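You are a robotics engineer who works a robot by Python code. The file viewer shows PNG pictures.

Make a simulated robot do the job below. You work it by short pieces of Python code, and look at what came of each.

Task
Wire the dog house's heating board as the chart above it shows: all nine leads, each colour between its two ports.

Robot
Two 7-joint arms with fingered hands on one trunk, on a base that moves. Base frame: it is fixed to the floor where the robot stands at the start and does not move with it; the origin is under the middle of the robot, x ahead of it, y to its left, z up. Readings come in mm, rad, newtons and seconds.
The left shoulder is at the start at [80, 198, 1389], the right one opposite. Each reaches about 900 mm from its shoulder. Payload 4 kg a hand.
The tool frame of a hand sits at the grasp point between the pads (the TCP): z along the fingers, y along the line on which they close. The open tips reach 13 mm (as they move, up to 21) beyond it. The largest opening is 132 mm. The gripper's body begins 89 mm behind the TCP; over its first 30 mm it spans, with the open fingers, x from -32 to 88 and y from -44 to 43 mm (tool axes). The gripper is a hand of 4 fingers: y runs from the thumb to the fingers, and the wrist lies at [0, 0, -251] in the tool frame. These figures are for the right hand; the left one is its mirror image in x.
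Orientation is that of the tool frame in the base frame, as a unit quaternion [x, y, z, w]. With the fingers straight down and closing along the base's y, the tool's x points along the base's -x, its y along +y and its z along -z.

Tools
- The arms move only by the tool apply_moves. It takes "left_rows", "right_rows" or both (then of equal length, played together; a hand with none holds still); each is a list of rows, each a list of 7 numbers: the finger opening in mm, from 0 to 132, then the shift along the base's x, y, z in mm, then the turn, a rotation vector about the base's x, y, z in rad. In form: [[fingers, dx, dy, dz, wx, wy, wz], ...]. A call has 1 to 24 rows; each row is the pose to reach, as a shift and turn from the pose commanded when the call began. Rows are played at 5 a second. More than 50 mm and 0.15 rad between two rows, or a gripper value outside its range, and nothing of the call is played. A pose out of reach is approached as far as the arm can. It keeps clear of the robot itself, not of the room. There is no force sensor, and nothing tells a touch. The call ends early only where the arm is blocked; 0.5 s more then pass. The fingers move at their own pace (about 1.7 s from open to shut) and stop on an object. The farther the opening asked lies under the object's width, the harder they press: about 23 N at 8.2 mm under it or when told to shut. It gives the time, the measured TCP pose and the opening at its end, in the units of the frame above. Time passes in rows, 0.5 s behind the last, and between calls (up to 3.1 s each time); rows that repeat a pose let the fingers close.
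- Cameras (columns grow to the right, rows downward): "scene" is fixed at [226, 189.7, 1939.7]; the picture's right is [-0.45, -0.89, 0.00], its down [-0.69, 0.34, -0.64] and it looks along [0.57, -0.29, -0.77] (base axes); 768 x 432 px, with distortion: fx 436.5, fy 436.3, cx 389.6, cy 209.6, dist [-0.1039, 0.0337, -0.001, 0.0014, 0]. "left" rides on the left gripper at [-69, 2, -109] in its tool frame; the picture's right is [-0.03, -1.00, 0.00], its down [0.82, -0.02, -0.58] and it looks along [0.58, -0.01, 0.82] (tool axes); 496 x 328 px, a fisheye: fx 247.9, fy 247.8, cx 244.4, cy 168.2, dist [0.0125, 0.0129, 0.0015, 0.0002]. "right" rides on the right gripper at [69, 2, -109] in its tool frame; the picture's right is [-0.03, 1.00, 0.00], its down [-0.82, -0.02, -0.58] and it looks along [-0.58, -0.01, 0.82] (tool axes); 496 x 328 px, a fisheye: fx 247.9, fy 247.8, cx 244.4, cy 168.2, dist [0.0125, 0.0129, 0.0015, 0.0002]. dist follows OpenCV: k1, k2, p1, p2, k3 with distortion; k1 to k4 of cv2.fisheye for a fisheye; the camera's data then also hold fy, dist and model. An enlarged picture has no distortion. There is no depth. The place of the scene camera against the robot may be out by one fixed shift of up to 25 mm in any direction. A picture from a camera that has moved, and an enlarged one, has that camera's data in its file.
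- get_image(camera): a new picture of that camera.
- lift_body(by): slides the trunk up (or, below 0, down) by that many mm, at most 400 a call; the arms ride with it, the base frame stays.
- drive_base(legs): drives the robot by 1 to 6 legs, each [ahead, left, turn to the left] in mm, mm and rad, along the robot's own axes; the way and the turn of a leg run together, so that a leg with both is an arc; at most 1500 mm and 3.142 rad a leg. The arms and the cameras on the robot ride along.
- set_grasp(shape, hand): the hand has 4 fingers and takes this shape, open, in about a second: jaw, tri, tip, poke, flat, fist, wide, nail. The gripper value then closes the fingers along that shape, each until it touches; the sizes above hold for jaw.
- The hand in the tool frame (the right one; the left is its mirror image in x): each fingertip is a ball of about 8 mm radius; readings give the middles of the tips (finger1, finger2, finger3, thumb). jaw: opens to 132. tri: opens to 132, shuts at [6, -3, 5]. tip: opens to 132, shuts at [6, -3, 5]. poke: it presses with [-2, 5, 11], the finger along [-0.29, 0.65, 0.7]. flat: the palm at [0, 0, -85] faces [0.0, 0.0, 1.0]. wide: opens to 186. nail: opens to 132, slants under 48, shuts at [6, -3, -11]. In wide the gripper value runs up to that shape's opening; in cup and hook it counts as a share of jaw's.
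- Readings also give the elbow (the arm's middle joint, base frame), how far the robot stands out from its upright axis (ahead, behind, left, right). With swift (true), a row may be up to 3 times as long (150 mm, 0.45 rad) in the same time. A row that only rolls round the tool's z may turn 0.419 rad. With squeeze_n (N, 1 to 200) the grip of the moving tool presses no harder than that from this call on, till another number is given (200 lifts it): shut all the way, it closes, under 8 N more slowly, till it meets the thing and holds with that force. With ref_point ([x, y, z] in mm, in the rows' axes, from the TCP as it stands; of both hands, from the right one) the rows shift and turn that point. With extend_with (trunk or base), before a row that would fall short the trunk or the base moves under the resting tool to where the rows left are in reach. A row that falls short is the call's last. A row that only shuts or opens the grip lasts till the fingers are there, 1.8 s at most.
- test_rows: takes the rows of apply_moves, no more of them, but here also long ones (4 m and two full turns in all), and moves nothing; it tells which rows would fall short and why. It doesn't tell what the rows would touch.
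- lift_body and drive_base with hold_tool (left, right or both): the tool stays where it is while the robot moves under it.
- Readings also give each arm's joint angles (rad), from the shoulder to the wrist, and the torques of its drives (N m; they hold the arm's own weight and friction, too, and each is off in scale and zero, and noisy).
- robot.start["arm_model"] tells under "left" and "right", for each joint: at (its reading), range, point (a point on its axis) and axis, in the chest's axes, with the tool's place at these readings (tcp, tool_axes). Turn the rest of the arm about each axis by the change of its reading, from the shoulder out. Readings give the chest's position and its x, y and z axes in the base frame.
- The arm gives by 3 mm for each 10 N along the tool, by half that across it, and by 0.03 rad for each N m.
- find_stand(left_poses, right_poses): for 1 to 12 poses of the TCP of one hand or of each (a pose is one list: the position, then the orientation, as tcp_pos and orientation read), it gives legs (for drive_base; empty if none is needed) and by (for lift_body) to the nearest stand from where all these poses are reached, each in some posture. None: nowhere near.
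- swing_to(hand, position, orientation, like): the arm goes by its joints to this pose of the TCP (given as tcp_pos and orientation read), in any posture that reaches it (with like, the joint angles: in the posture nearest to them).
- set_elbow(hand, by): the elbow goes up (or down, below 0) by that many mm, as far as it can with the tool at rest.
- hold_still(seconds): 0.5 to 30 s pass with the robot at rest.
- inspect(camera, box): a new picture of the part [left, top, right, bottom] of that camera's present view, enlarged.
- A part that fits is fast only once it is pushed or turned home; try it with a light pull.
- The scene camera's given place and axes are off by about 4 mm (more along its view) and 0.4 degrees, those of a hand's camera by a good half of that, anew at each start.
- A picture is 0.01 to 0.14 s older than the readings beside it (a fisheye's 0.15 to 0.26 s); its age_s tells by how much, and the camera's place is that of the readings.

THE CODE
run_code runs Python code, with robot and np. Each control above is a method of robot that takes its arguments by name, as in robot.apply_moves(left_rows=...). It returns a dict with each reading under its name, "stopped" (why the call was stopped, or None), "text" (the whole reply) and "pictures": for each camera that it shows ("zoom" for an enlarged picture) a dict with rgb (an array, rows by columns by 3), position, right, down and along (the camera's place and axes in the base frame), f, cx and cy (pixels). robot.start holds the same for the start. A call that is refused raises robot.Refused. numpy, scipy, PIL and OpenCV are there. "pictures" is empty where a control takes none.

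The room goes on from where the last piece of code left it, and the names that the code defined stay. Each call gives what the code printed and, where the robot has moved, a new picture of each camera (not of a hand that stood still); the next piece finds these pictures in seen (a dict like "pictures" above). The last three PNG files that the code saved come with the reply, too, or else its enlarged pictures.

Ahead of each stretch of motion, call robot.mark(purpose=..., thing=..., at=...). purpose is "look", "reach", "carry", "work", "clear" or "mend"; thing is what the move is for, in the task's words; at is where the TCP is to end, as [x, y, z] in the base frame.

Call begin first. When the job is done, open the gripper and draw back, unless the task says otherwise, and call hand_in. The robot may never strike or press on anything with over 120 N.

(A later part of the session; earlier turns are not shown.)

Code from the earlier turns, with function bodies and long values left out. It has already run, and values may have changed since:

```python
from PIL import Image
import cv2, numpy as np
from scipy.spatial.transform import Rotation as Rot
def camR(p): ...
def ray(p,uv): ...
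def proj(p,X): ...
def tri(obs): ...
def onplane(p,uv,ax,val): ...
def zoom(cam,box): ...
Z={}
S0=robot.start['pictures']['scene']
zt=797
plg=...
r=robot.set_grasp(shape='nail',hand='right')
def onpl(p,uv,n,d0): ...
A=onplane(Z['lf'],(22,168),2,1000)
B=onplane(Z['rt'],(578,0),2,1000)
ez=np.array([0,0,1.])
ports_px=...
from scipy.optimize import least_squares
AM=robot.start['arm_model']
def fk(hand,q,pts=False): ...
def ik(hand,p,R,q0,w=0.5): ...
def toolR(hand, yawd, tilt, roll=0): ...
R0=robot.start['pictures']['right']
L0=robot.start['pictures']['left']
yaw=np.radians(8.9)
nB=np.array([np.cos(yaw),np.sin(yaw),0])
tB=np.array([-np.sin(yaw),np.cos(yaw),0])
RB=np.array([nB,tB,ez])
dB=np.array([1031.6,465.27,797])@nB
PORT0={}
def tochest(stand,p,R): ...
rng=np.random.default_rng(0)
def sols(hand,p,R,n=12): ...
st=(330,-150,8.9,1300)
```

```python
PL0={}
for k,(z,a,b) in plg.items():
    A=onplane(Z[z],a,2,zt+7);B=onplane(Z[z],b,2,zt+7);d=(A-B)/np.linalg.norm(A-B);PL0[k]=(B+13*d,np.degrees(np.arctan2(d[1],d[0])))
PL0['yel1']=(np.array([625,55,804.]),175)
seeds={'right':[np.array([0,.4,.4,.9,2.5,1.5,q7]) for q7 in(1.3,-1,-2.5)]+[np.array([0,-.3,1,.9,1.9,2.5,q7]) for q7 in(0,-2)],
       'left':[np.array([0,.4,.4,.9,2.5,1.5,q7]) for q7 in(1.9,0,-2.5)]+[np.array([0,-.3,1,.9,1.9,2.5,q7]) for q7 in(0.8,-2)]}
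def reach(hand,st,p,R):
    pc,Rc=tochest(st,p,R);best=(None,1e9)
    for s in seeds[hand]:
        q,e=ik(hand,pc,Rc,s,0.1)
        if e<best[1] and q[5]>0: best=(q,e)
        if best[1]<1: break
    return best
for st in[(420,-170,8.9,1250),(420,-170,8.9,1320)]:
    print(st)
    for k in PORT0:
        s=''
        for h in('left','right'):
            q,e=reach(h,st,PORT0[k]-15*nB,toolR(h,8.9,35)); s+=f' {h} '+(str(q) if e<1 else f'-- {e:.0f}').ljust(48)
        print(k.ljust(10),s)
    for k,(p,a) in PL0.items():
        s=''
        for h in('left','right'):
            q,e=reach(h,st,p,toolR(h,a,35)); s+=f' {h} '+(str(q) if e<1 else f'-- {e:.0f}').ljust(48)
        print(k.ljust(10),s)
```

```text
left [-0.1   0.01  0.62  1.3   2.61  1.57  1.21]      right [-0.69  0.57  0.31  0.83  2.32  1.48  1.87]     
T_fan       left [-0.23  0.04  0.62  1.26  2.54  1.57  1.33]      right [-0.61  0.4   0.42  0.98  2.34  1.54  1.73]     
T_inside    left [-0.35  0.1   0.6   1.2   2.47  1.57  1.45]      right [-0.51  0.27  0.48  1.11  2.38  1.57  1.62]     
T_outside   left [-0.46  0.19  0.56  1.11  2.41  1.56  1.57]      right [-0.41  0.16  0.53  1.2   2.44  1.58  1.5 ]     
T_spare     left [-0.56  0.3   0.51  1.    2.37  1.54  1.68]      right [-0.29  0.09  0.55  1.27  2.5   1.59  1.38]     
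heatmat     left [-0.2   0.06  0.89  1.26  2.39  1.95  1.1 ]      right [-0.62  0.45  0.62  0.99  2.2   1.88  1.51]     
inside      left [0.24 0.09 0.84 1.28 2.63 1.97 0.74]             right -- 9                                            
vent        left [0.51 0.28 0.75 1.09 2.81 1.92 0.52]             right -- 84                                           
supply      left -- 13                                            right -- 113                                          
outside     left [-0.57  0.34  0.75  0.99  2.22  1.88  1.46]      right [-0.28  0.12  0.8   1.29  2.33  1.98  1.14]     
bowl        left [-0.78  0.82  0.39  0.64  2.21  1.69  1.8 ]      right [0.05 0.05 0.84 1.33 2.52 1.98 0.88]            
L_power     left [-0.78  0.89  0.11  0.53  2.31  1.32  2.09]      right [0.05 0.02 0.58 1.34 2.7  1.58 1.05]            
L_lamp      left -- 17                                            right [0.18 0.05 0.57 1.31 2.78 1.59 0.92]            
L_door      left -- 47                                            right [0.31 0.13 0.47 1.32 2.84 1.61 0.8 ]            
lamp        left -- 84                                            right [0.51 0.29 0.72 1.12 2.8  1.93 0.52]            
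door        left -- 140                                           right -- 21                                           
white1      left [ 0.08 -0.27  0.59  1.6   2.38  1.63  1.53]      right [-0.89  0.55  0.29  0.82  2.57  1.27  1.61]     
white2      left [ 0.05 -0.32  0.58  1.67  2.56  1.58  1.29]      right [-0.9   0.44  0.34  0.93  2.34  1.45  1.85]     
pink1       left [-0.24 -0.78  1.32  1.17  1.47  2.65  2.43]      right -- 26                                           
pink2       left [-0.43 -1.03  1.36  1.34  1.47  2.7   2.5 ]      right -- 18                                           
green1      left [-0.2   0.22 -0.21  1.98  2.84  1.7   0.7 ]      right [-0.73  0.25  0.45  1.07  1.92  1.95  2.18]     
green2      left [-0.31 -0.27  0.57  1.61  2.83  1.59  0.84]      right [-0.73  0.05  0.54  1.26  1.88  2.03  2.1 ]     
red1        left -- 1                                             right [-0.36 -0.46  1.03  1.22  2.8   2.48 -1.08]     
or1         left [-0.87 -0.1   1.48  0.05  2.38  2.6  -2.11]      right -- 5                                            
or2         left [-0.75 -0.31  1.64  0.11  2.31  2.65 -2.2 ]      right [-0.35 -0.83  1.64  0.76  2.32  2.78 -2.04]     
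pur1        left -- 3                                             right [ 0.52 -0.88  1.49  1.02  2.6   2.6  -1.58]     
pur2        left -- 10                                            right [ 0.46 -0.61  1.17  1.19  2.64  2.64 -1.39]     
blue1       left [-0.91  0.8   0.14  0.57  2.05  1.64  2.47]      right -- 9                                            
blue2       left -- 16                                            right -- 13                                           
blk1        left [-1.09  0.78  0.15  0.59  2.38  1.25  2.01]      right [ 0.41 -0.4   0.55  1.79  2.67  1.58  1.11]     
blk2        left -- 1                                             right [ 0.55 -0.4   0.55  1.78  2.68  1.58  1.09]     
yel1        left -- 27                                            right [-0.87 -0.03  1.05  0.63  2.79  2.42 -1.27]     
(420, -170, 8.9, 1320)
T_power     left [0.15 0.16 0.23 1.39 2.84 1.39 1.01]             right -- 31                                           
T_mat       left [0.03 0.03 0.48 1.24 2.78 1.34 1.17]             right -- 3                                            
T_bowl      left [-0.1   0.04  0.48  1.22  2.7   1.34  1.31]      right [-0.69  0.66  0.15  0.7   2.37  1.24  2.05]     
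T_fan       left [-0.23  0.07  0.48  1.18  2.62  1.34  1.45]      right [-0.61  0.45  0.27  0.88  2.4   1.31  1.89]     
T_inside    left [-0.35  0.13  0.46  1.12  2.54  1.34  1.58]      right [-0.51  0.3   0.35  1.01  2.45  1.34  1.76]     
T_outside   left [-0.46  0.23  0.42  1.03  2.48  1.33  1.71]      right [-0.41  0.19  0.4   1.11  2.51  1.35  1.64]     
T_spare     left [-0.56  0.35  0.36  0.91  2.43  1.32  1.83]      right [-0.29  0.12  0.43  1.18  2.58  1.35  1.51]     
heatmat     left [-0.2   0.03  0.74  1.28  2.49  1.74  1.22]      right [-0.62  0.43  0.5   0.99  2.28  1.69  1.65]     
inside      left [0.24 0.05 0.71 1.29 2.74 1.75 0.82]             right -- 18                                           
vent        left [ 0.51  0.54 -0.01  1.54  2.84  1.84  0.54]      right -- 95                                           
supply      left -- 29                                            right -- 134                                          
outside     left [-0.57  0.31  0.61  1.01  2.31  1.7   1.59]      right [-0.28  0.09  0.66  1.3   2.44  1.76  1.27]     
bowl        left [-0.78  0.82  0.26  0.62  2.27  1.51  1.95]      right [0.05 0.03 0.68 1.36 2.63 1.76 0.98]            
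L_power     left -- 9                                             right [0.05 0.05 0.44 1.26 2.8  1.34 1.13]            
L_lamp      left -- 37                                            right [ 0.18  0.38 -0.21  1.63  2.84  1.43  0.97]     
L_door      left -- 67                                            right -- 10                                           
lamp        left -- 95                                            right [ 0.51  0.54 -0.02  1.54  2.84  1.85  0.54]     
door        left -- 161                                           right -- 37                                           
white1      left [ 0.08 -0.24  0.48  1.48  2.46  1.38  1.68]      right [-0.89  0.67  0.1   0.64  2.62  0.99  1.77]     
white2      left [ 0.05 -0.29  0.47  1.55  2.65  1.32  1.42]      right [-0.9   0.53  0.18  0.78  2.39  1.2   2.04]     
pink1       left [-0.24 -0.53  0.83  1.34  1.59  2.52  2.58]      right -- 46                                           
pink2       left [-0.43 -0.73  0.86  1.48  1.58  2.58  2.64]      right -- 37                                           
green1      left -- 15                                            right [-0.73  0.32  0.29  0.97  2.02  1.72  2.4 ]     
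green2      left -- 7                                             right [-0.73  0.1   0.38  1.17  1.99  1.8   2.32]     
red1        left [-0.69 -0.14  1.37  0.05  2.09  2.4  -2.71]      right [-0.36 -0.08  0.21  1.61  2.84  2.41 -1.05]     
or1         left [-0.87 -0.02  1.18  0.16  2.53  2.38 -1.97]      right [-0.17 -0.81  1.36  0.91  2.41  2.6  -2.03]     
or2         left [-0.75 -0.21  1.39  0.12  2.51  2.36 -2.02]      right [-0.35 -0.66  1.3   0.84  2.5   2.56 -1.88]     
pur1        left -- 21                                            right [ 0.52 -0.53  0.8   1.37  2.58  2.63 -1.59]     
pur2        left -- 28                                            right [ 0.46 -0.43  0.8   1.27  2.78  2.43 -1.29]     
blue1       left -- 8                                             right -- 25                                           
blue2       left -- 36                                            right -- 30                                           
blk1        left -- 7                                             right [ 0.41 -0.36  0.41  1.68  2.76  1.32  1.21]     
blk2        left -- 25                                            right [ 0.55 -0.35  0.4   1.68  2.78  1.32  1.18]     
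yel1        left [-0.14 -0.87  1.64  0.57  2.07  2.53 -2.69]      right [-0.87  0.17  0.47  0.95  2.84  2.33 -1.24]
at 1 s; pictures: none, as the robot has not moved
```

```python
seedsN={'right':[np.array([0,.4,.4,.9,0.3,-1.5,q7]) for q7 in(-1,1.5,-2.5)]+[np.array([0,-.3,1,.9,0.9,-2.5,q7]) for q7 in(0,2)],
       'left':[np.array([0,.4,.4,.9,0.3,-1.5,q7]) for q7 in(-.5,1.5,-2.5)]+[np.array([0,-.3,1,.9,.9,-2.5,q7]) for q7 in(0,2)]}
def reachN(hand,st,p,R):
    pc,Rc=tochest(st,p,R);best=(None,1e9)
    for s in seedsN[hand]:
        q,e=ik(hand,pc,Rc,s,0.1)
        if e<best[1] and q[5]<0: best=(q,e)
        if best[1]<1: break
    return best
for st in[(410,-170,8.9,1290)]:
    print(st)
    for k in PORT0:
        s=''
        for h in('left','right'):
            q,e=reachN(h,st,PORT0[k]-15*nB,toolR(h,8.9,35)); s+=f' {h} '+(str(q) if e<1 else f'-- {e:.0f}').ljust(48)
        print(k.ljust(10),s)
    for k,(p,a) in PL0.items():
        s=''
        for h in('left','right'):
            q,e=reachN(h,st,p,toolR(h,a,35)); s+=f' {h} '+(str(q) if e<1 else f'-- {e:.0f}').ljust(48)
        print(k.ljust(10),s)
```

```text
(410, -170, 8.9, 1290)
T_power     left [ 0.15  0.1   0.45  1.27  0.5  -1.44 -1.31]      right -- 25                                           
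T_mat       left [ 0.02  0.08  0.46  1.29  0.43 -1.44 -1.18]      right [-0.75  1.04 -0.09  0.41 -0.19 -1.12 -0.31]     
T_bowl      left [-0.11  0.1   0.43  1.3   0.35 -1.45 -1.04]      right [-0.68  0.64  0.22  0.71 -0.04 -1.31 -0.43]     
T_fan       left [-0.23  0.12  0.45  1.24  0.27 -1.44 -0.92]      right [-0.59  0.45  0.34  0.88  0.04 -1.38 -0.53]     
T_inside    left [-0.35  0.17  0.46  1.16  0.2  -1.44 -0.8 ]      right [-0.5   0.31  0.41  1.01  0.1  -1.41 -0.63]     
T_outside   left [-0.46  0.26  0.43  1.06  0.13 -1.42 -0.68]      right [-0.4   0.2   0.46  1.11  0.17 -1.43 -0.74]     
T_spare     left [-0.55  0.38  0.37  0.94  0.07 -1.4  -0.57]      right [-0.28  0.13  0.48  1.18  0.24 -1.43 -0.86]     
heatmat     left [-0.2   0.12  0.69  1.32  0.47 -1.85 -0.81]      right [-0.61  0.46  0.55  0.95  0.2  -1.74 -0.47]     
inside      left [ 0.23  0.14  0.66  1.33  0.72 -1.86 -1.17]      right -- 17                                           
vent        left [ 0.5   0.33  0.56  1.16  0.85 -1.82 -1.44]      right -- 93                                           
supply      left [ 0.51  0.35  0.33  1.05  0.71 -1.42 -1.71]      right -- 128                                          
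outside     left [-0.56  0.39  0.58  1.03  0.24 -1.78 -0.51]      right [-0.27  0.13  0.72  1.26  0.42 -1.83 -0.76]     
bowl        left [-0.77  0.88  0.25  0.61  0.03 -1.56 -0.33]      right [ 0.05  0.07  0.74  1.32  0.61 -1.84 -1.03]     
L_power     left -- 5                                             right [ 0.06  0.07  0.48  1.27  0.45 -1.44 -1.22]     
L_lamp      left -- 33                                            right [ 0.18  0.1   0.48  1.24  0.52 -1.44 -1.35]     
L_door      left -- 63                                            right [ 0.3   0.15  0.46  1.19  0.6  -1.44 -1.48]     
lamp        left -- 95                                            right [ 0.5   0.32  0.61  1.11  0.84 -1.8  -1.46]     
door        left -- 157                                           right [ 0.59  0.46  0.3   0.91  0.75 -1.39 -1.82]     
white1      left [ 0.08 -0.19  0.45  1.55  0.16 -1.5  -0.65]      right [-0.88  0.63  0.18  0.69  0.06 -1.09 -0.86]     
white2      left [ 0.04 -0.24  0.44  1.62  0.29 -1.45 -0.95]      right [-0.89  0.5   0.27  0.81 -0.04 -1.29 -0.47]     
pink1       left [-0.24 -0.56  0.96  1.3   0.53 -2.63  1.5 ]      right [-0.81  0.12  0.4   1.21  1.07 -1.73 -2.12]     
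pink2       left [-0.42 -0.81  1.05  1.41  0.59 -2.66  1.62]      right [-0.88 -0.12  0.46  1.45  1.   -1.69 -1.96]     
green1      left [-0.2  -0.1   0.43  1.47  0.65 -1.46 -1.55]      right [-0.72  0.29  0.41  0.94 -0.03 -1.78  0.29]     
green2      left [-0.31 -0.19  0.45  1.56  0.58 -1.45 -1.43]      right [-0.71  0.07  0.5   1.14  0.01 -1.86  0.28]     
red1        left [-0.68 -0.14  1.43  0.05  0.85 -2.52  2.32]      right [-0.34 -0.25  0.64  1.37  1.57 -2.45 -2.33]     
or1         left [-0.86 -0.03  1.08  0.44  1.5  -2.76 -2.98]      right [-0.16 -0.82  1.4   0.95  1.62 -2.84 -2.81]     
or2         left [-0.73 -0.2   1.49  0.05  1.2  -2.45  2.95]      right [-0.33 -0.64  1.29  0.93  1.67 -2.84 -2.7 ]     
pur1        left -- 16                                            right [ 0.51 -0.58  0.98  1.29  1.7  -2.72 -2.45]     
pur2        left -- 24                                            right [ 0.45 -0.39  0.79  1.34  1.65 -2.6  -2.37]     
blue1       left -- 3                                             right [ 0.18 -0.14  0.46  1.47  0.78 -1.52 -1.71]     
blue2       left -- 31                                            right [ 0.29 -0.06  0.45  1.39  0.82 -1.54 -1.78]     
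blk1        left [-1.08  1.12 -0.21  0.33 -0.26 -0.93 -0.4 ]      right [ 0.4  -0.33  0.43  1.73  0.4  -1.44 -1.14]     
blk2        left -- 18                                            right [ 0.54 -0.33  0.44  1.72  0.41 -1.44 -1.16]     
yel1        left [-0.14 -0.87  1.64  0.67  1.17 -2.8   2.7 ]      right [-0.85  0.16  0.53  0.98  1.54 -2.47 -2.53]
at 1 s; pictures: none, as the robot has not moved
```

```python
robot.mark(purpose='reach',thing='black lead plug',at=[950,-467,804])
r=robot.apply_moves(right_rows=[[132-106*(i+1)/7,4*(i+1),0,6*(i+1),0,0,0] for i in range(7)])
print(r['right_tcp_pos'],r['right_grip_width'],r['right_fingertips'])
z=zoom('scene',[470,310,590,420])
```

```text
[403.4, -262.4, 1028.4] 25.4 [[17.6, 19.7, -10.9], [-18.7, 20.1, -11.2], [-17.4, -19.8, -10.7], [17.7, -20.0, -11.3]]
at 4 s; pictures: scene, right, 027_zoom.png
```

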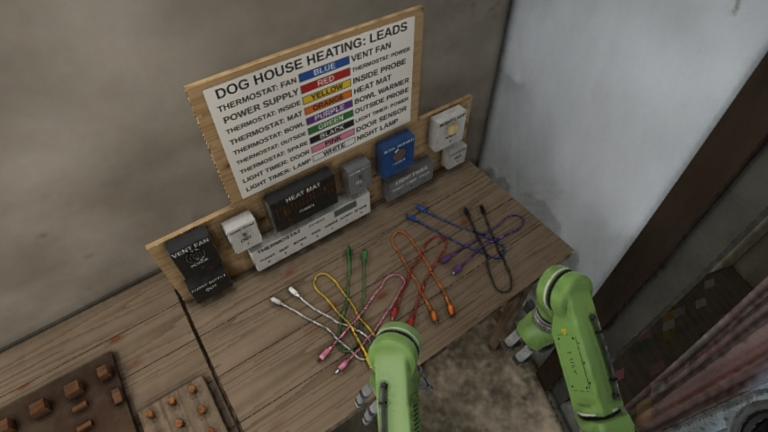

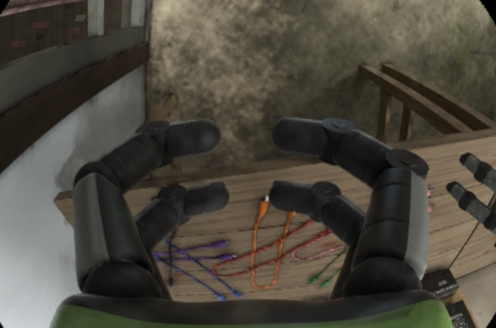

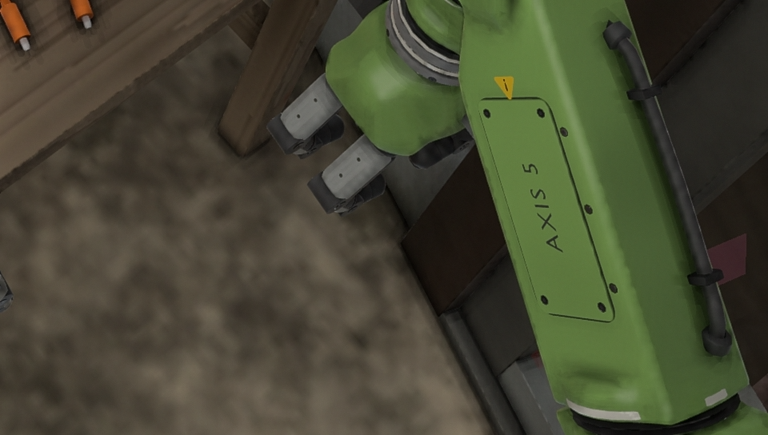

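```python
z1=zoom('right',[130,90,370,240])
z2=zoom('right',[440,130,496,260])
z3=zoom('scene',[335,315,455,432])
z4=zoom('left',[0,0,496,328])
```

```text
at 4 s; pictures: 030_zoom.png, 031_zoom.png, 032_zoom.png
```

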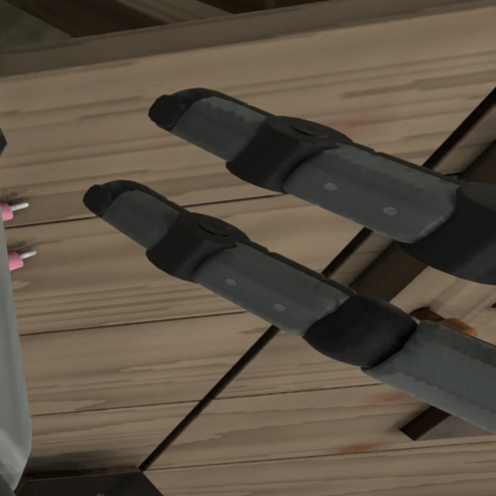

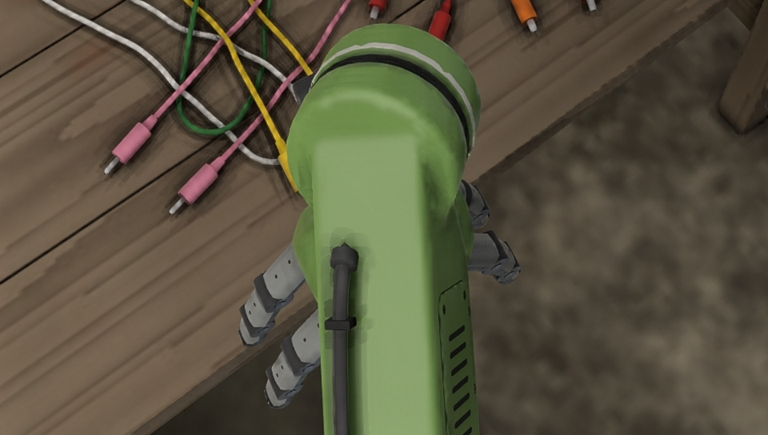

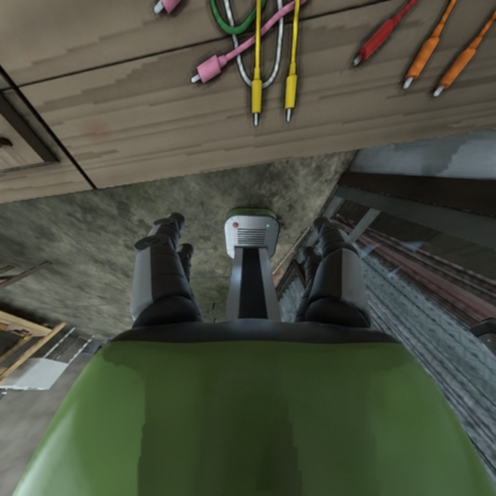

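View /workdir/runs/start0/029_zoom.png

```text
The path /workdir/runs/start0/029_zoom.png does not exist. Please provide a valid path.
```

```python
def save(p,name,gain=1.0,gamma=1.0,scale=1):
    a=p['rgb'] if isinstance(p,dict) else p
    a=(np.clip((a/255.*gain),0,1)**gamma*255).astype(np.uint8)
    if scale!=1: a=cv2.resize(a,None,fx=scale,fy=scale,interpolation=cv2.INTER_CUBIC)
    Image.fromarray(a).save(name)
save(z1,'a.png',1.5,0.7,2)
z5=zoom('right',[150,105,240,175]);save(z5,'b.png',1.8,0.7,2)
z6=zoom('scene',[490,255,640,400]);save(z6,'c.png',1.2,0.8,1.5)
import os;print(os.getcwd(),os.listdir('.'))
```

```text
/workdir/runs/start0 ['now.json', '.link', '.new', 'a.png', '.mark', 'c.png', '.shown', 'printed.txt', 'pics', 'b.png']
at 4 s; pictures: a.png, b.png, c.png
```

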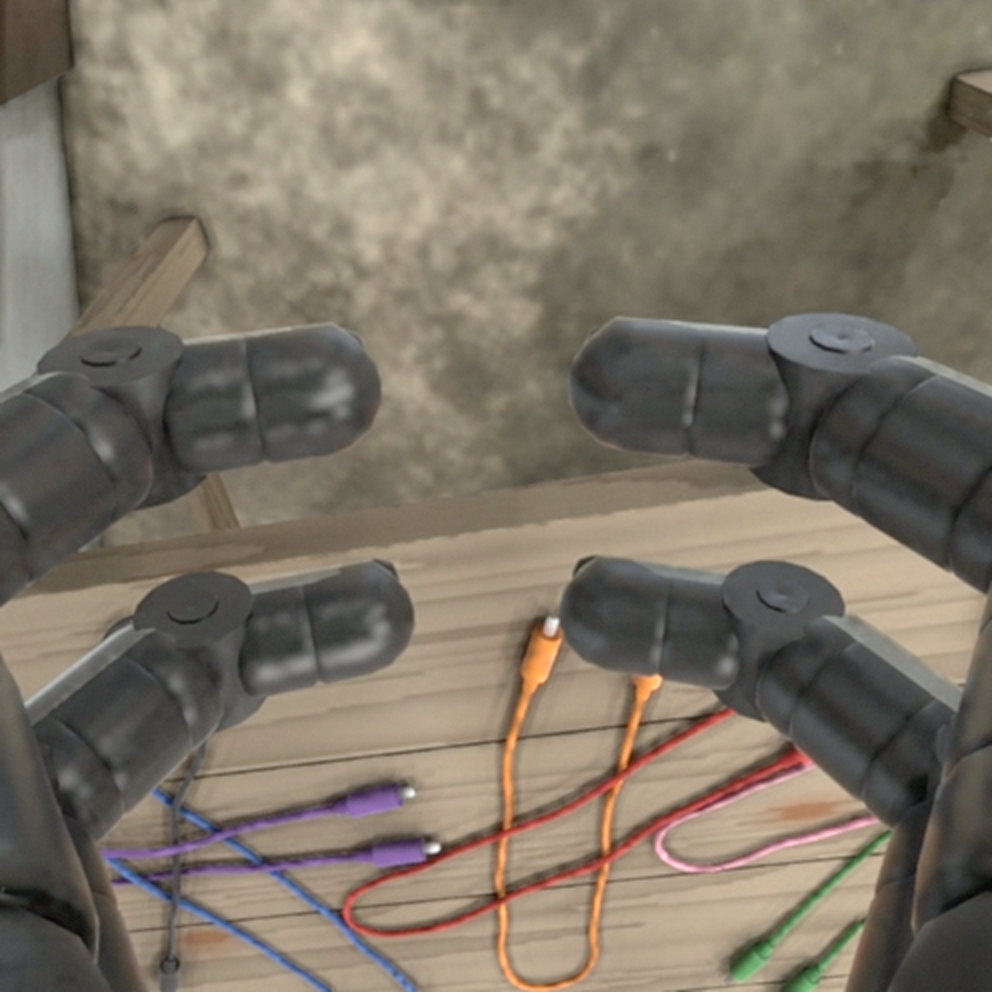

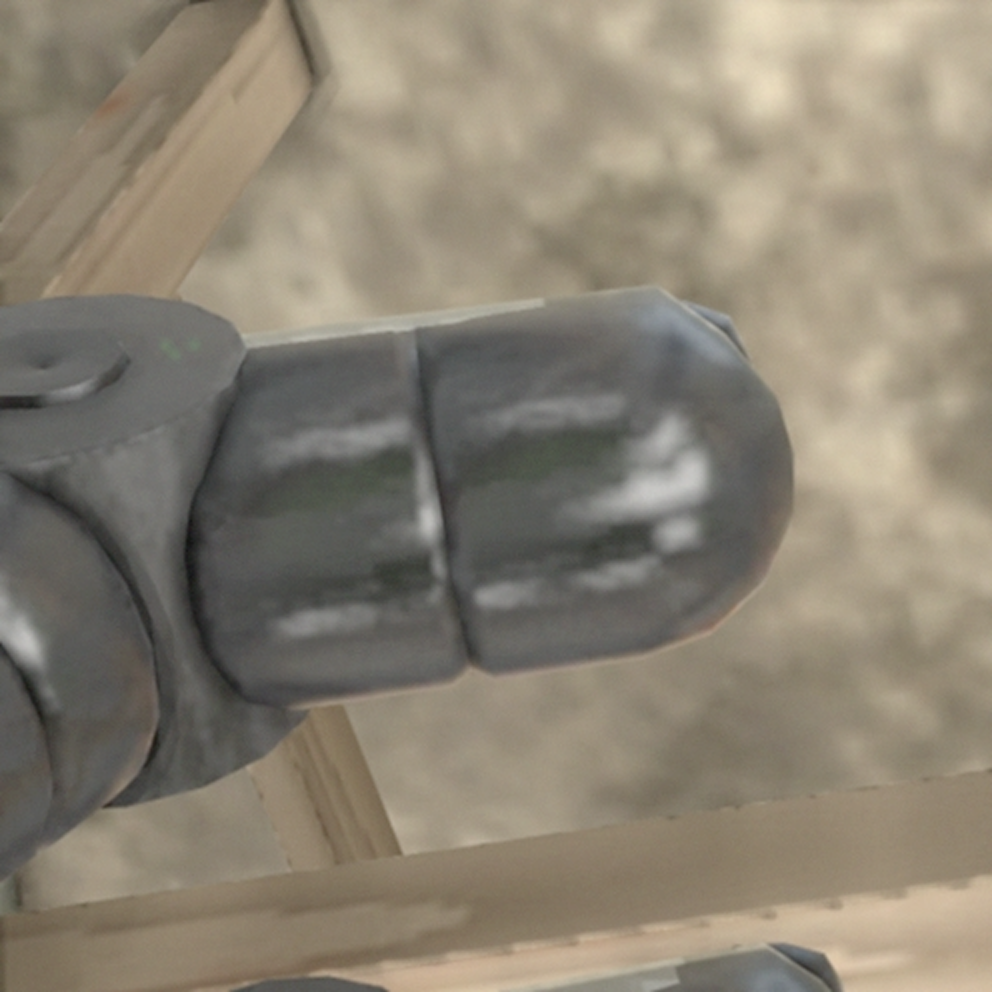

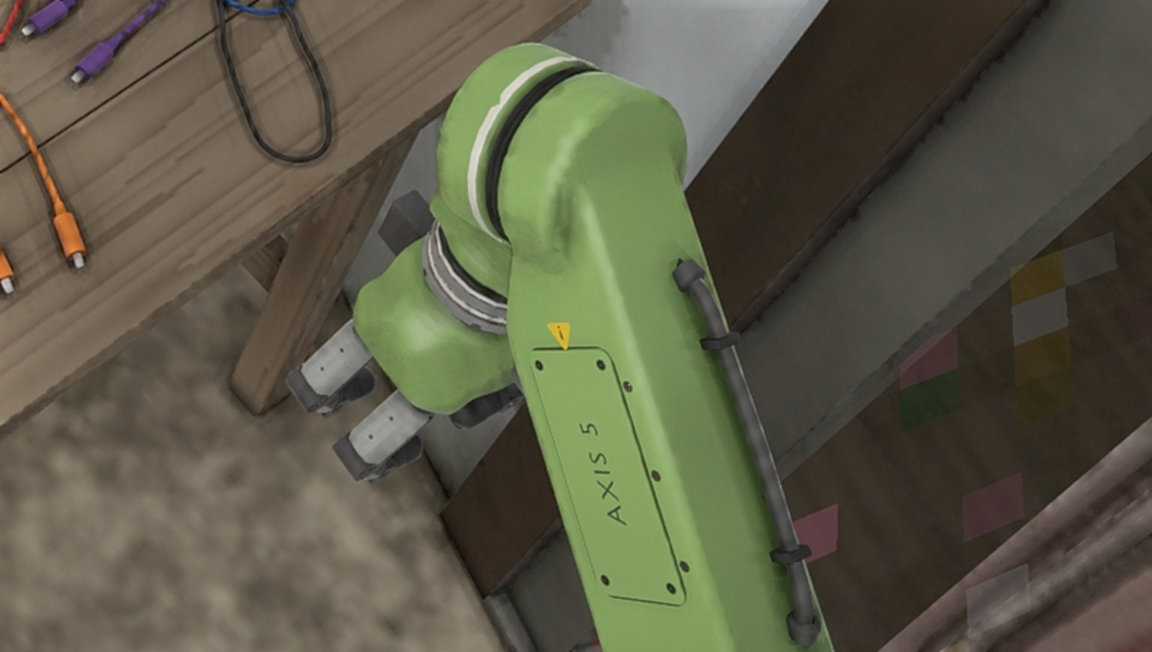

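```python
def axes(hand,q):
    m=AM[hand];R=np.eye(3);A=[]
    for i in range(7):
        a=np.array(m['axis'][i]);a=a/np.linalg.norm(a);A.append(R@a)
        R=R@Rot.from_rotvec(a*(q[i]-m['at'][i])).as_matrix()
    return np.array(A)
def circle(c,a,r,n=48):
    a=a/np.linalg.norm(a);u=np.cross(a,[.3,.5,.8]);u/=np.linalg.norm(u);v=np.cross(a,u);t=np.linspace(0,2*np.pi,n)
    return c+r*(np.outer(np.cos(t),u)+np.outer(np.sin(t),v))
def draw(img,p,X,col,s=1,th=1):
    U=np.atleast_2d(proj(p,X));U=((U+.5)*s-.5)
    cv2.polylines(img,[np.round(U*16).astype(np.int32)],False,col,th,cv2.LINE_AA,4)
def big(p,s=1.5,gain=1.2,gamma=.8):
    a=(np.clip(p['rgb']/255.*gain,0,1)**gamma*255).astype(np.uint8)
    return np.ascontiguousarray(cv2.resize(a,None,fx=s,fy=s,interpolation=cv2.INTER_CUBIC))
print(r['stands out'])
for h,zz,nm in(('right',z6,'a.png'),('left',z3,'b.png')):
    T=np.array(r[h+'_tcp_pos']);Rt=Rot.from_quat(r[h+'_orientation']).as_matrix();A=axes(h,r[h+'_joint angles'])
    W=T-251*Rt[:,2];img=big(zz);print(h,A[4:])
    for d in(-50,0,50): draw(img,zz,circle(W+d*A[5],A[5],45),(255,0,0) if d else (255,255,0),1.5)
    for d in(138,160): draw(img,zz,circle(T-d*Rt[:,2],Rt[:,2],36),(0,255,255),1.5)
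    draw(img,zz,[W,T],(0,0,255),1.5);draw(img,zz,[W,W-200*A[4]],(0,0,255),1.5)
    for f in r[h+'_fingertips']: draw(img,zz,circle(T+Rt@f,zz['along'],8),(255,0,255),1.5)
    Image.fromarray(img).save(nm)
```

```text
[553.0, 275.0, 286.0, 334.0]
right [[ 0.87 -0.17  0.47]
 [ 0.86  0.07 -0.5 ]
 [ 0.    0.   -1.  ]]
left [[-0.82  0.35 -0.44]
 [-0.62  0.61  0.5 ]
 [-0.    0.    1.  ]]
at 4 s; pictures: a.png, b.png
```

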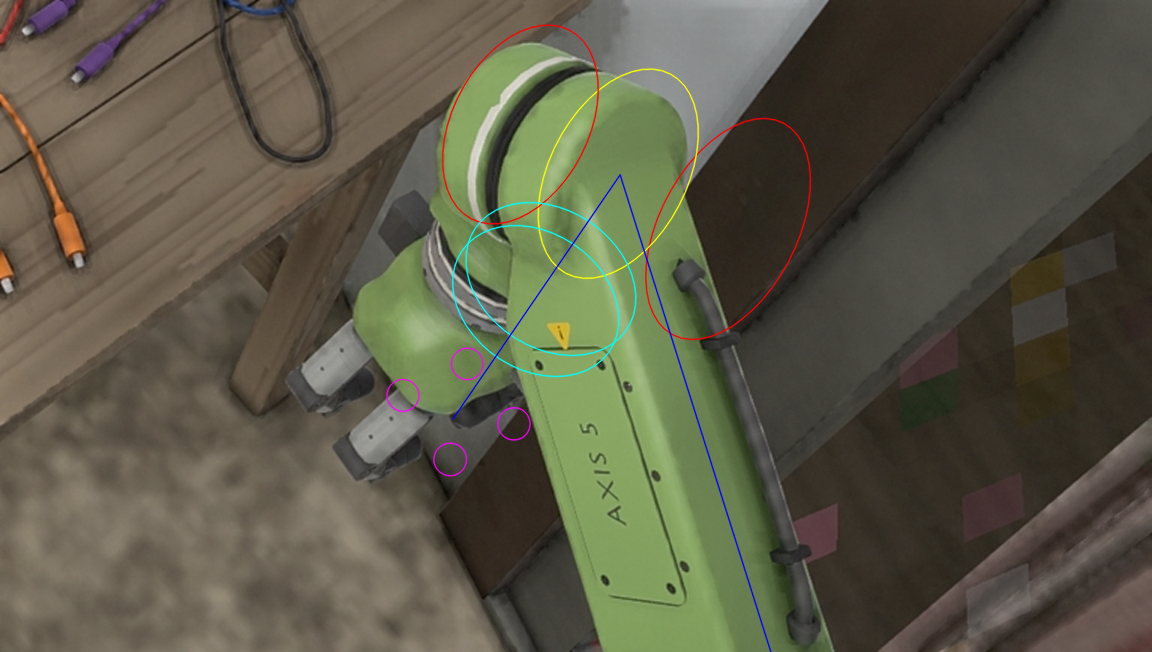

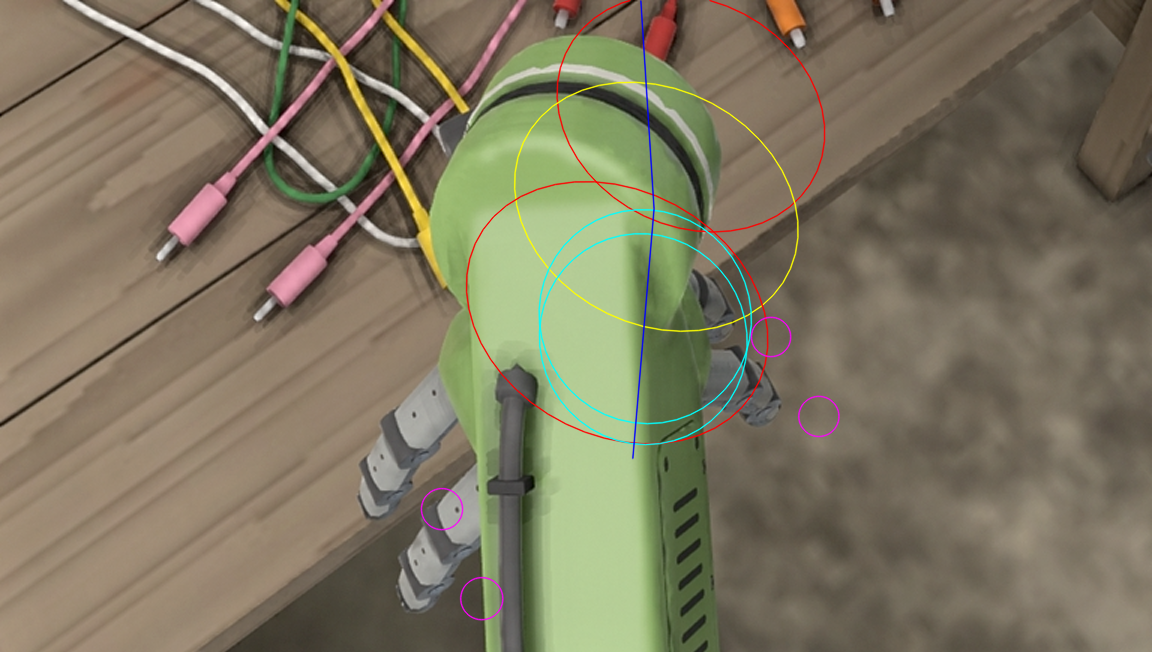

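```python
def pinchT(hand): return np.array([-18. if hand=='right' else 18.,0,-11.])
def tcp_for(hand,p,R): return np.array(p)-R@pinchT(hand)
seeds={'right':[np.array([0,.2,.6,.9,2.1,2.1,q7]) for q7 in(0.6,-1.5,-2.7)],
       'left':[np.array([0,.2,.6,.9,2.1,2.1,q7]) for q7 in(0.8,2.6,-2.5)]}
for st in[(430,-180,8.9,1260)]:
    print(st)
    for k in PORT0:
        s=''
        for h in('left','right'):
            R=toolR(h,8.9,10 if PORT0[k][2]<900 else 4)
            q,e=reach(h,st,tcp_for(h,PORT0[k]-24*nB+[-10,-20,0],R),R); s+=f' {h} '+(str(q) if e<1 else f'-- {e:.0f}').ljust(48)
        print(k.ljust(10),s)
    for k,(p,a) in PL0.items():
        s=''
        for h in('left','right'):
            R=toolR(h,a,4)
            q,e=reach(h,st,tcp_for(h,p+[-10,-20,0],R),R); s+=f' {h} '+(str(q) if e<1 else f'-- {e:.0f}').ljust(48)
        print(k.ljust(10),s)
```

```text
(430, -180, 8.9, 1260)
T_power     left [0.12 0.19 0.65 1.03 2.44 2.11 0.73]             right -- 28                                           
T_mat       left [0.01 0.18 0.65 1.05 2.42 2.12 0.84]             right -- 4                                            
T_bowl      left [-0.11  0.2   0.63  1.05  2.4   2.12  0.95]      right [-0.62  0.81  0.2   0.62  2.48  1.8   1.63]     
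T_fan       left [-0.22  0.24  0.6   1.03  2.38  2.1   1.06]      right [-0.54  0.6   0.36  0.78  2.43  1.93  1.48]     
T_inside    left [-0.33  0.31  0.56  0.98  2.38  2.07  1.18]      right [-0.45  0.45  0.45  0.89  2.4   2.01  1.34]     
T_outside   left [-0.43  0.41  0.49  0.9   2.39  2.02  1.31]      right [-0.35  0.34  0.52  0.98  2.38  2.07  1.21]     
T_spare     left [-0.52  0.55  0.4   0.8   2.42  1.95  1.44]      right [-0.25  0.26  0.57  1.03  2.38  2.1   1.09]     
heatmat     left [-0.19  0.32  0.98  0.73  2.07  2.59  0.69]      right [-0.54  0.78  0.46  0.69  2.2   2.4   1.19]     
inside      left [0.19 0.31 1.03 0.68 2.13 2.55 0.37]             right -- 38                                           
vent        left [0.43 0.54 0.81 0.6  2.24 2.43 0.22]             right -- 104                                          
supply      left [0.46 0.44 0.52 0.81 2.57 1.98 0.47]             right -- 119                                          
outside     left [-0.51  0.71  0.55  0.69  2.17  2.43  1.13]      right [-0.22  0.36  0.92  0.77  2.05  2.62  0.71]     
bowl        left -- 9                                             right [0.06 0.3  0.96 0.81 2.03 2.66 0.4 ]            
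L_power     left -- 14                                            right [0.06 0.19 0.63 1.07 2.42 2.12 0.78]            
L_lamp      left -- 39                                            right [0.18 0.22 0.63 1.03 2.45 2.11 0.68]            
L_door      left -- 67                                            right [0.29 0.27 0.6  0.98 2.49 2.07 0.59]            
lamp        left -- 111                                           right [0.45 0.59 0.74 0.62 2.24 2.43 0.2 ]            
door        left -- 153                                           right [0.55 0.61 0.39 0.7  2.63 1.89 0.42]            
white1      left [ 0.19 -0.07  0.71  1.25  2.27  2.31  1.08]      right -- 12                                           
white2      left [ 0.08 -0.12  0.75  1.26  2.28  2.31  0.88]      right [-0.81  0.87  0.12  0.54  2.55  1.77  1.59]     
pink1       left [ 0.1  -0.54  0.53  2.    1.91  2.71  2.17]      right [-1.05  0.16  0.7   0.93  2.44  2.16 -0.01]     
pink2       left [-0.02 -0.69  0.44  2.21  1.99  2.61  2.29]      right [-1.13 -0.07  0.8   1.11  2.38  2.25  0.1 ]     
green1      left [-0.31  0.04  0.73  1.07  2.38  2.21  0.52]      right [-0.54  0.32  0.46  1.03  2.29  2.22  1.89]     
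green2      left [-0.41 -0.06  0.76  1.16  2.34  2.26  0.59]      right [-0.52  0.11  0.56  1.21  2.21  2.34  1.78]     
red1        left [-0.67 -0.61  1.04  1.44  2.12  2.53 -2.84]      right [-0.7  -0.62  1.11  1.36  2.35  2.34 -0.8 ]     
or1         left [-1.08 -0.32  0.8   1.45  2.1   2.63 -1.95]      right [-0.46 -0.97  0.9   1.92  2.28  2.42 -1.63]     
or2         left [-0.96 -0.49  0.87  1.55  2.1   2.63 -1.99]      right [-0.65 -0.94  1.08  1.69  2.31  2.38 -1.49]     
pur1        left [-1.09  0.23  0.68  0.84  2.28  2.3  -2.77]      right [ 0.21 -0.76  0.85  1.82  2.22  2.51 -1.29]     
pur2        left [-1.01  0.32  0.63  0.76  2.31  2.22 -2.91]      right [ 0.16 -0.71  1.02  1.57  2.29  2.42 -1.08]     
blue1       left [-0.77  1.1  -0.09  0.4   2.58  1.66  2.25]      right [ 0.07 -0.04  0.76  1.13  2.37  2.25  0.31]     
blue2       left -- 28                                            right [0.18 0.05 0.73 1.05 2.39 2.21 0.26]            
blk1        left -- 33                                            right [ 0.45 -0.21  0.78  1.35  2.28  2.34  0.67]     
blk2        left -- 52                                            right [ 0.59 -0.2   0.78  1.33  2.28  2.33  0.66]     
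yel1        left [-0.13 -0.91  0.72  2.07  2.12  2.54 -2.7 ]      right [-1.14 -0.25  1.05  1.    2.38  2.29 -1.01]
at 4 s; pictures: none, as the robot has not moved
```

```python
Z['l_start']=z4; Z['r_b']=z1
robot.mark(purpose='reach',thing='black lead plug',at=[950,-467,815])
r=robot.drive_base(legs=[[414,-215,0.155]])
print(r['text'])
```

```text
t: 6.7
left_tcp_pos: [872.1, -80.4, 987.5]
left_orientation: [-0.075, 0.997, 0.0, 0.001]
left_grip_width: 132.0
left_shape: jaw
left_fingertips: [[-17.7, 74.4, 4.8], [18.2, 74.3, 4.5], [17.7, -74.6, 4.7], [-18.0, -73.3, 5.2]]
left_joint angles: [-0.401, -0.164, 0.969, 1.223, 1.951, 2.747, -2.358]
left_joint torques: [0.04, 10.05, 11.74, 4.99, -0.07, 0.12, 0.05]
left_elbow: [591.5, -7.6, 1135.6]
right_tcp_pos: [862.0, -384.3, 1030.5]
right_orientation: [-0.074, 0.997, 0.0, 0.0]
right_grip_width: 24.4
right_shape: nail
right_fingertips: [[18.1, 20.5, -11.0], [-18.0, 20.6, -11.5], [-18.2, -20.5, -11.5], [17.4, -21.2, -9.3]]
right_joint angles: [0.199, -0.675, 1.477, 1.258, 1.854, 2.854, 0.084]
right_joint torques: [0.28, 7.49, 14.23, 7.36, 0.1, -0.17, 0.06]
right_elbow: [577.4, -370.7, 1173.4]
trunk travel left (down, up): [-802.0, 38.0]
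robot x, y, heading: [426.1, -182.4, 0.146]
stands out: [550.0, 275.0, 287.0, 333.0]
chest position: [426.4, -183.9, 1392.5]
chest axes: [[0.9889, 0.1488, 0.0005], [-0.1488, 0.9889, -0.0004], [-0.0005, 0.0004, 1.0]]
at 7 s; pictures: scene, right, left
```

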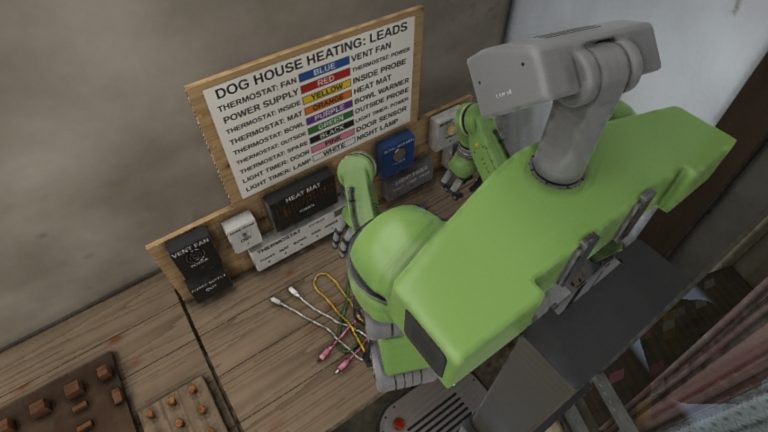

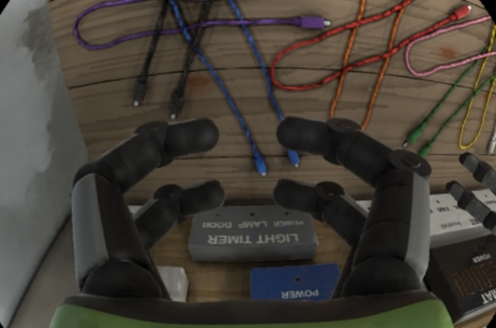

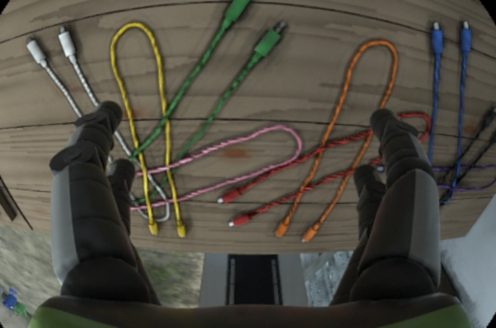

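```python
CUR={}
def cur(cam):
    CUR[cam]=robot.get_image(camera=cam)['pictures'][cam];return CUR[cam]
def zpx(cam,u,v,size=83):
    W,H=(768,432) if cam=='scene' else (496,328)
    hw=size/2*(16/9 if cam=='scene' else 1);hh=size/2
    b=[max(0,u-hw),max(0,v-hh),min(W,u+hw),min(H,v+hh)]
    p=robot.inspect(camera=cam,box=[int(round(x)) for x in b])['pictures']['zoom'];p['cam']=cam;return p
def zat(cam,X,size=83):
    u,v=proj(CUR[cam],X);return zpx(cam,u,v,size)
def sheet(L,name,cols=None,gain=1.2,gamma=.8,s=1):
    ims=[big(p,s,gain,gamma) if isinstance(p,dict) else p for p in L]
    cols=cols or min(len(ims),3);h=max(i.shape[0] for i in ims);w=max(i.shape[1] for i in ims)
    rows=(len(ims)+cols-1)//cols;out=np.zeros((rows*h,cols*w,3),np.uint8)
    for k,i in enumerate(ims): out[k//cols*h:k//cols*h+i.shape[0],k%cols*w:k%cols*w+i.shape[1]]=i
    Image.fromarray(out).save(name)
cur('left');cur('right')
A1=dict(blue=zpx('right',278,160),blk=zpx('right',157,100),pur=zpx('right',315,30),green=zpx('right',420,145),red=zpx('right',455,25),lt=zpx('right',254,225,110))
B1=dict(blue=zpx('left',452,40),green=zpx('left',258,30),red=zpx('left',236,208),org=zpx('left',296,228),yel=zpx('left',167,222),white=zpx('left',52,48))
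sheet(list(A1.values()),'a.png');sheet(list(B1.values()),'b.png')
print([(k,p['f']) for k,p in A1.items()])
```

```text
[('blue', 1403.8), ('blk', 1181.8), ('pur', 1093.9), ('green', 816.3), ('red', 305.2), ('lt', 1018.3)]
at 7 s; pictures: a.png, b.png
```

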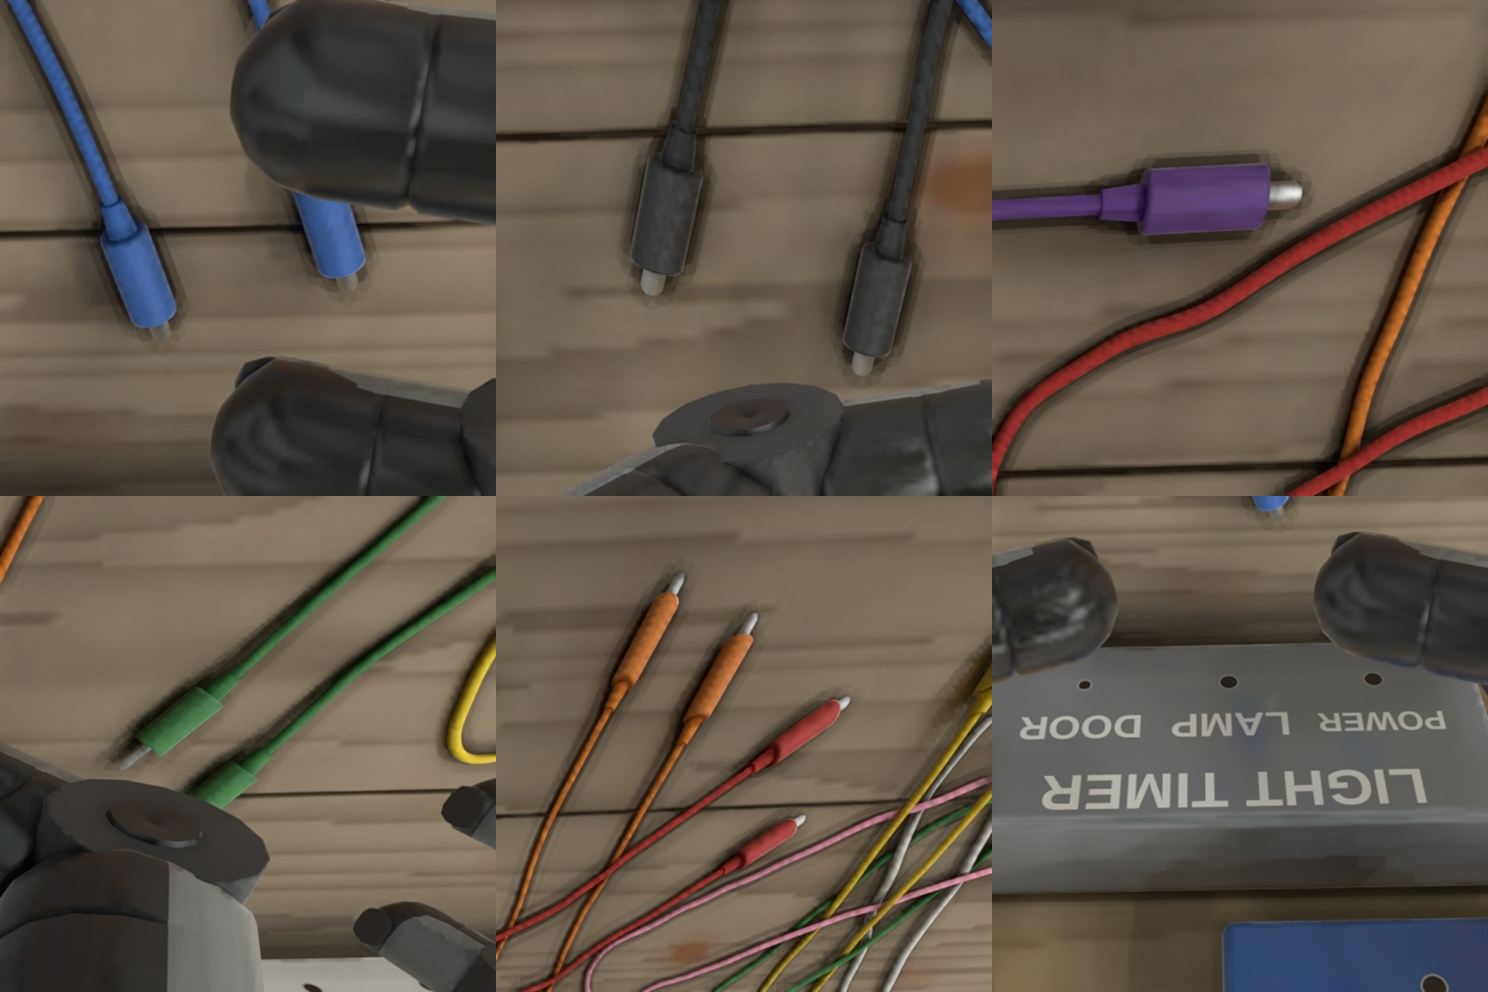

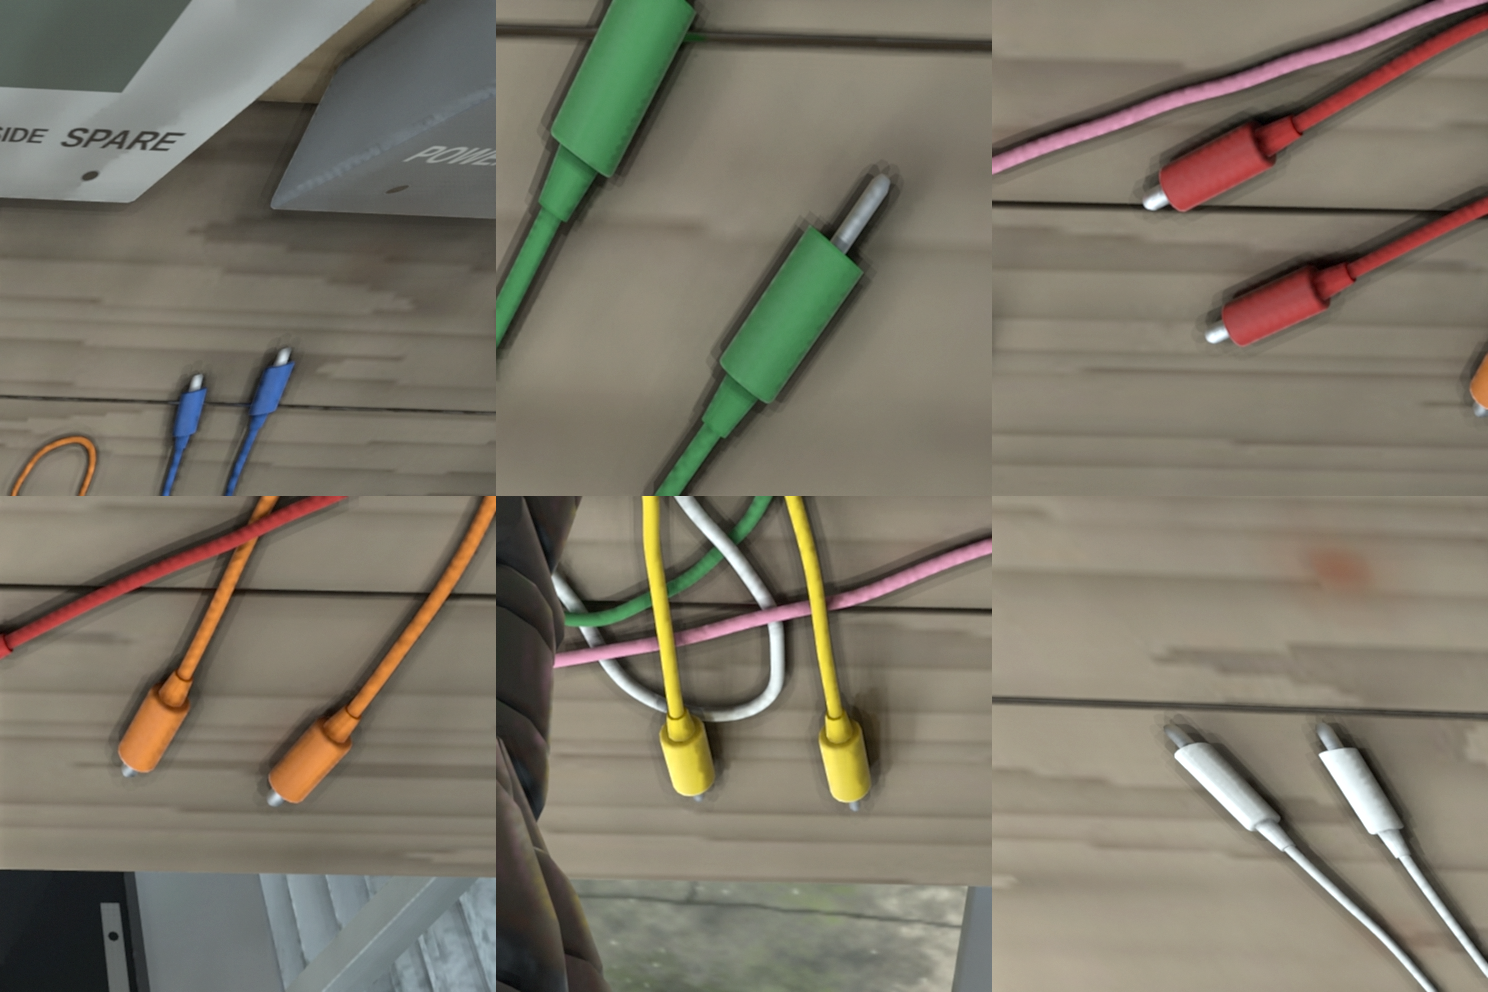

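```python
C={'blue2':[(A1['blue'],(162,337)),(B1['blue'],(285,350)),(Z['c'],(110,47))],
'blue1':[(A1['blue'],(349,287)),(B1['blue'],(198,376)),(Z['c'],(68,92))],
'or1':[(A1['red'],(185,80)),(B1['org'],(273,306)),(Z['s0'],(476,383))],
'or2':[(A1['red'],(260,119)),(B1['org'],(126,277)),(Z['s0'],(411,406))],
'red1':[(A1['red'],(307,322)),(B1['red'],(154,205)),(Z['s0'],(234,391))],
'red2':[(A1['red'],(351,203)),(B1['red'],(216,337))],
'green2':[(A1['green'],(118,272)),(B1['green'],(390,176)),(Z['a'],(452,49))],
'L_power':[(A1['lt'],(381,183)),(B1['blue'],(398,188)),(Z['rt'],(267,382))]}
XX={}
for k,o in C.items():
    X,e=tri(o[:2]);XX[k]=X;print(k,X,e)
print('or1 w start',tri(C['or1'][:2]+[(Z['r0'],(195,130))]),'red1',tri(C['red1'][:2]+[(Z['r0'],(422,198))]))
def shifted(p,x):
    q=dict(p);q['position']=p['position']+x[:3];Rr=Rot.from_rotvec(x[3:6]).as_matrix()
    for a in('right','down','along'): q[a]=Rr@p[a]
    return q
def f(x):
    out=[]
    for k,o in C.items():
        if len(o)>2:
            q=shifted(o[2][0],x);d=ray(q,o[2][1]);v=XX[k]-q['position'];out+=list(v-d*(v@d))
    return np.r_[out,x[:3]/15,x[3:]/0.005]
s=least_squares(f,np.zeros(6));print(s.x[:3],s.x[3:]*1000,s.fun[:-6].reshape(-1,3));SCX=s.x
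```

```text
blue2 [1021.36 -332.68  832.38] [1.56, 1.56]
blue1 [ 999.17 -285.85  832.04] [1.85, 1.85]
or1 [ 617.21 -229.99  830.88] [0.07, 0.07]
or2 [ 622.22 -179.85  830.41] [0.18, 0.18]
red1 [686.89 -74.6  829.26] [0.21, 0.21]
red2 [639.   -97.58 828.58] [0.15, 0.15]
green2 [ 938.53 -108.7   828.49] [1.65, 1.65]
L_power [1065.02 -291.48  870.18] [2.18, 2.18]
or1 w start (array([ 615.08, -229.69,  828.39]), [1.22, 1.56, 1.22]) red1 (array([686.03, -74.2 , 827.94]), [0.87, 0.58, 0.69])
[-14.1  -11.24  -3.87] [-5.97 -2.28 -5.33] [[ 0.51  0.26  0.25]
 [ 1.43 -0.54  1.24]
 [ 0.78  0.11  0.25]
 [ 0.09  0.52 -0.14]
 [-1.01  0.96 -0.66]
 [-0.9  -1.12 -0.3 ]
 [-0.97 -0.25 -0.67]]
at 7 s; pictures: none, as the robot has not moved
```

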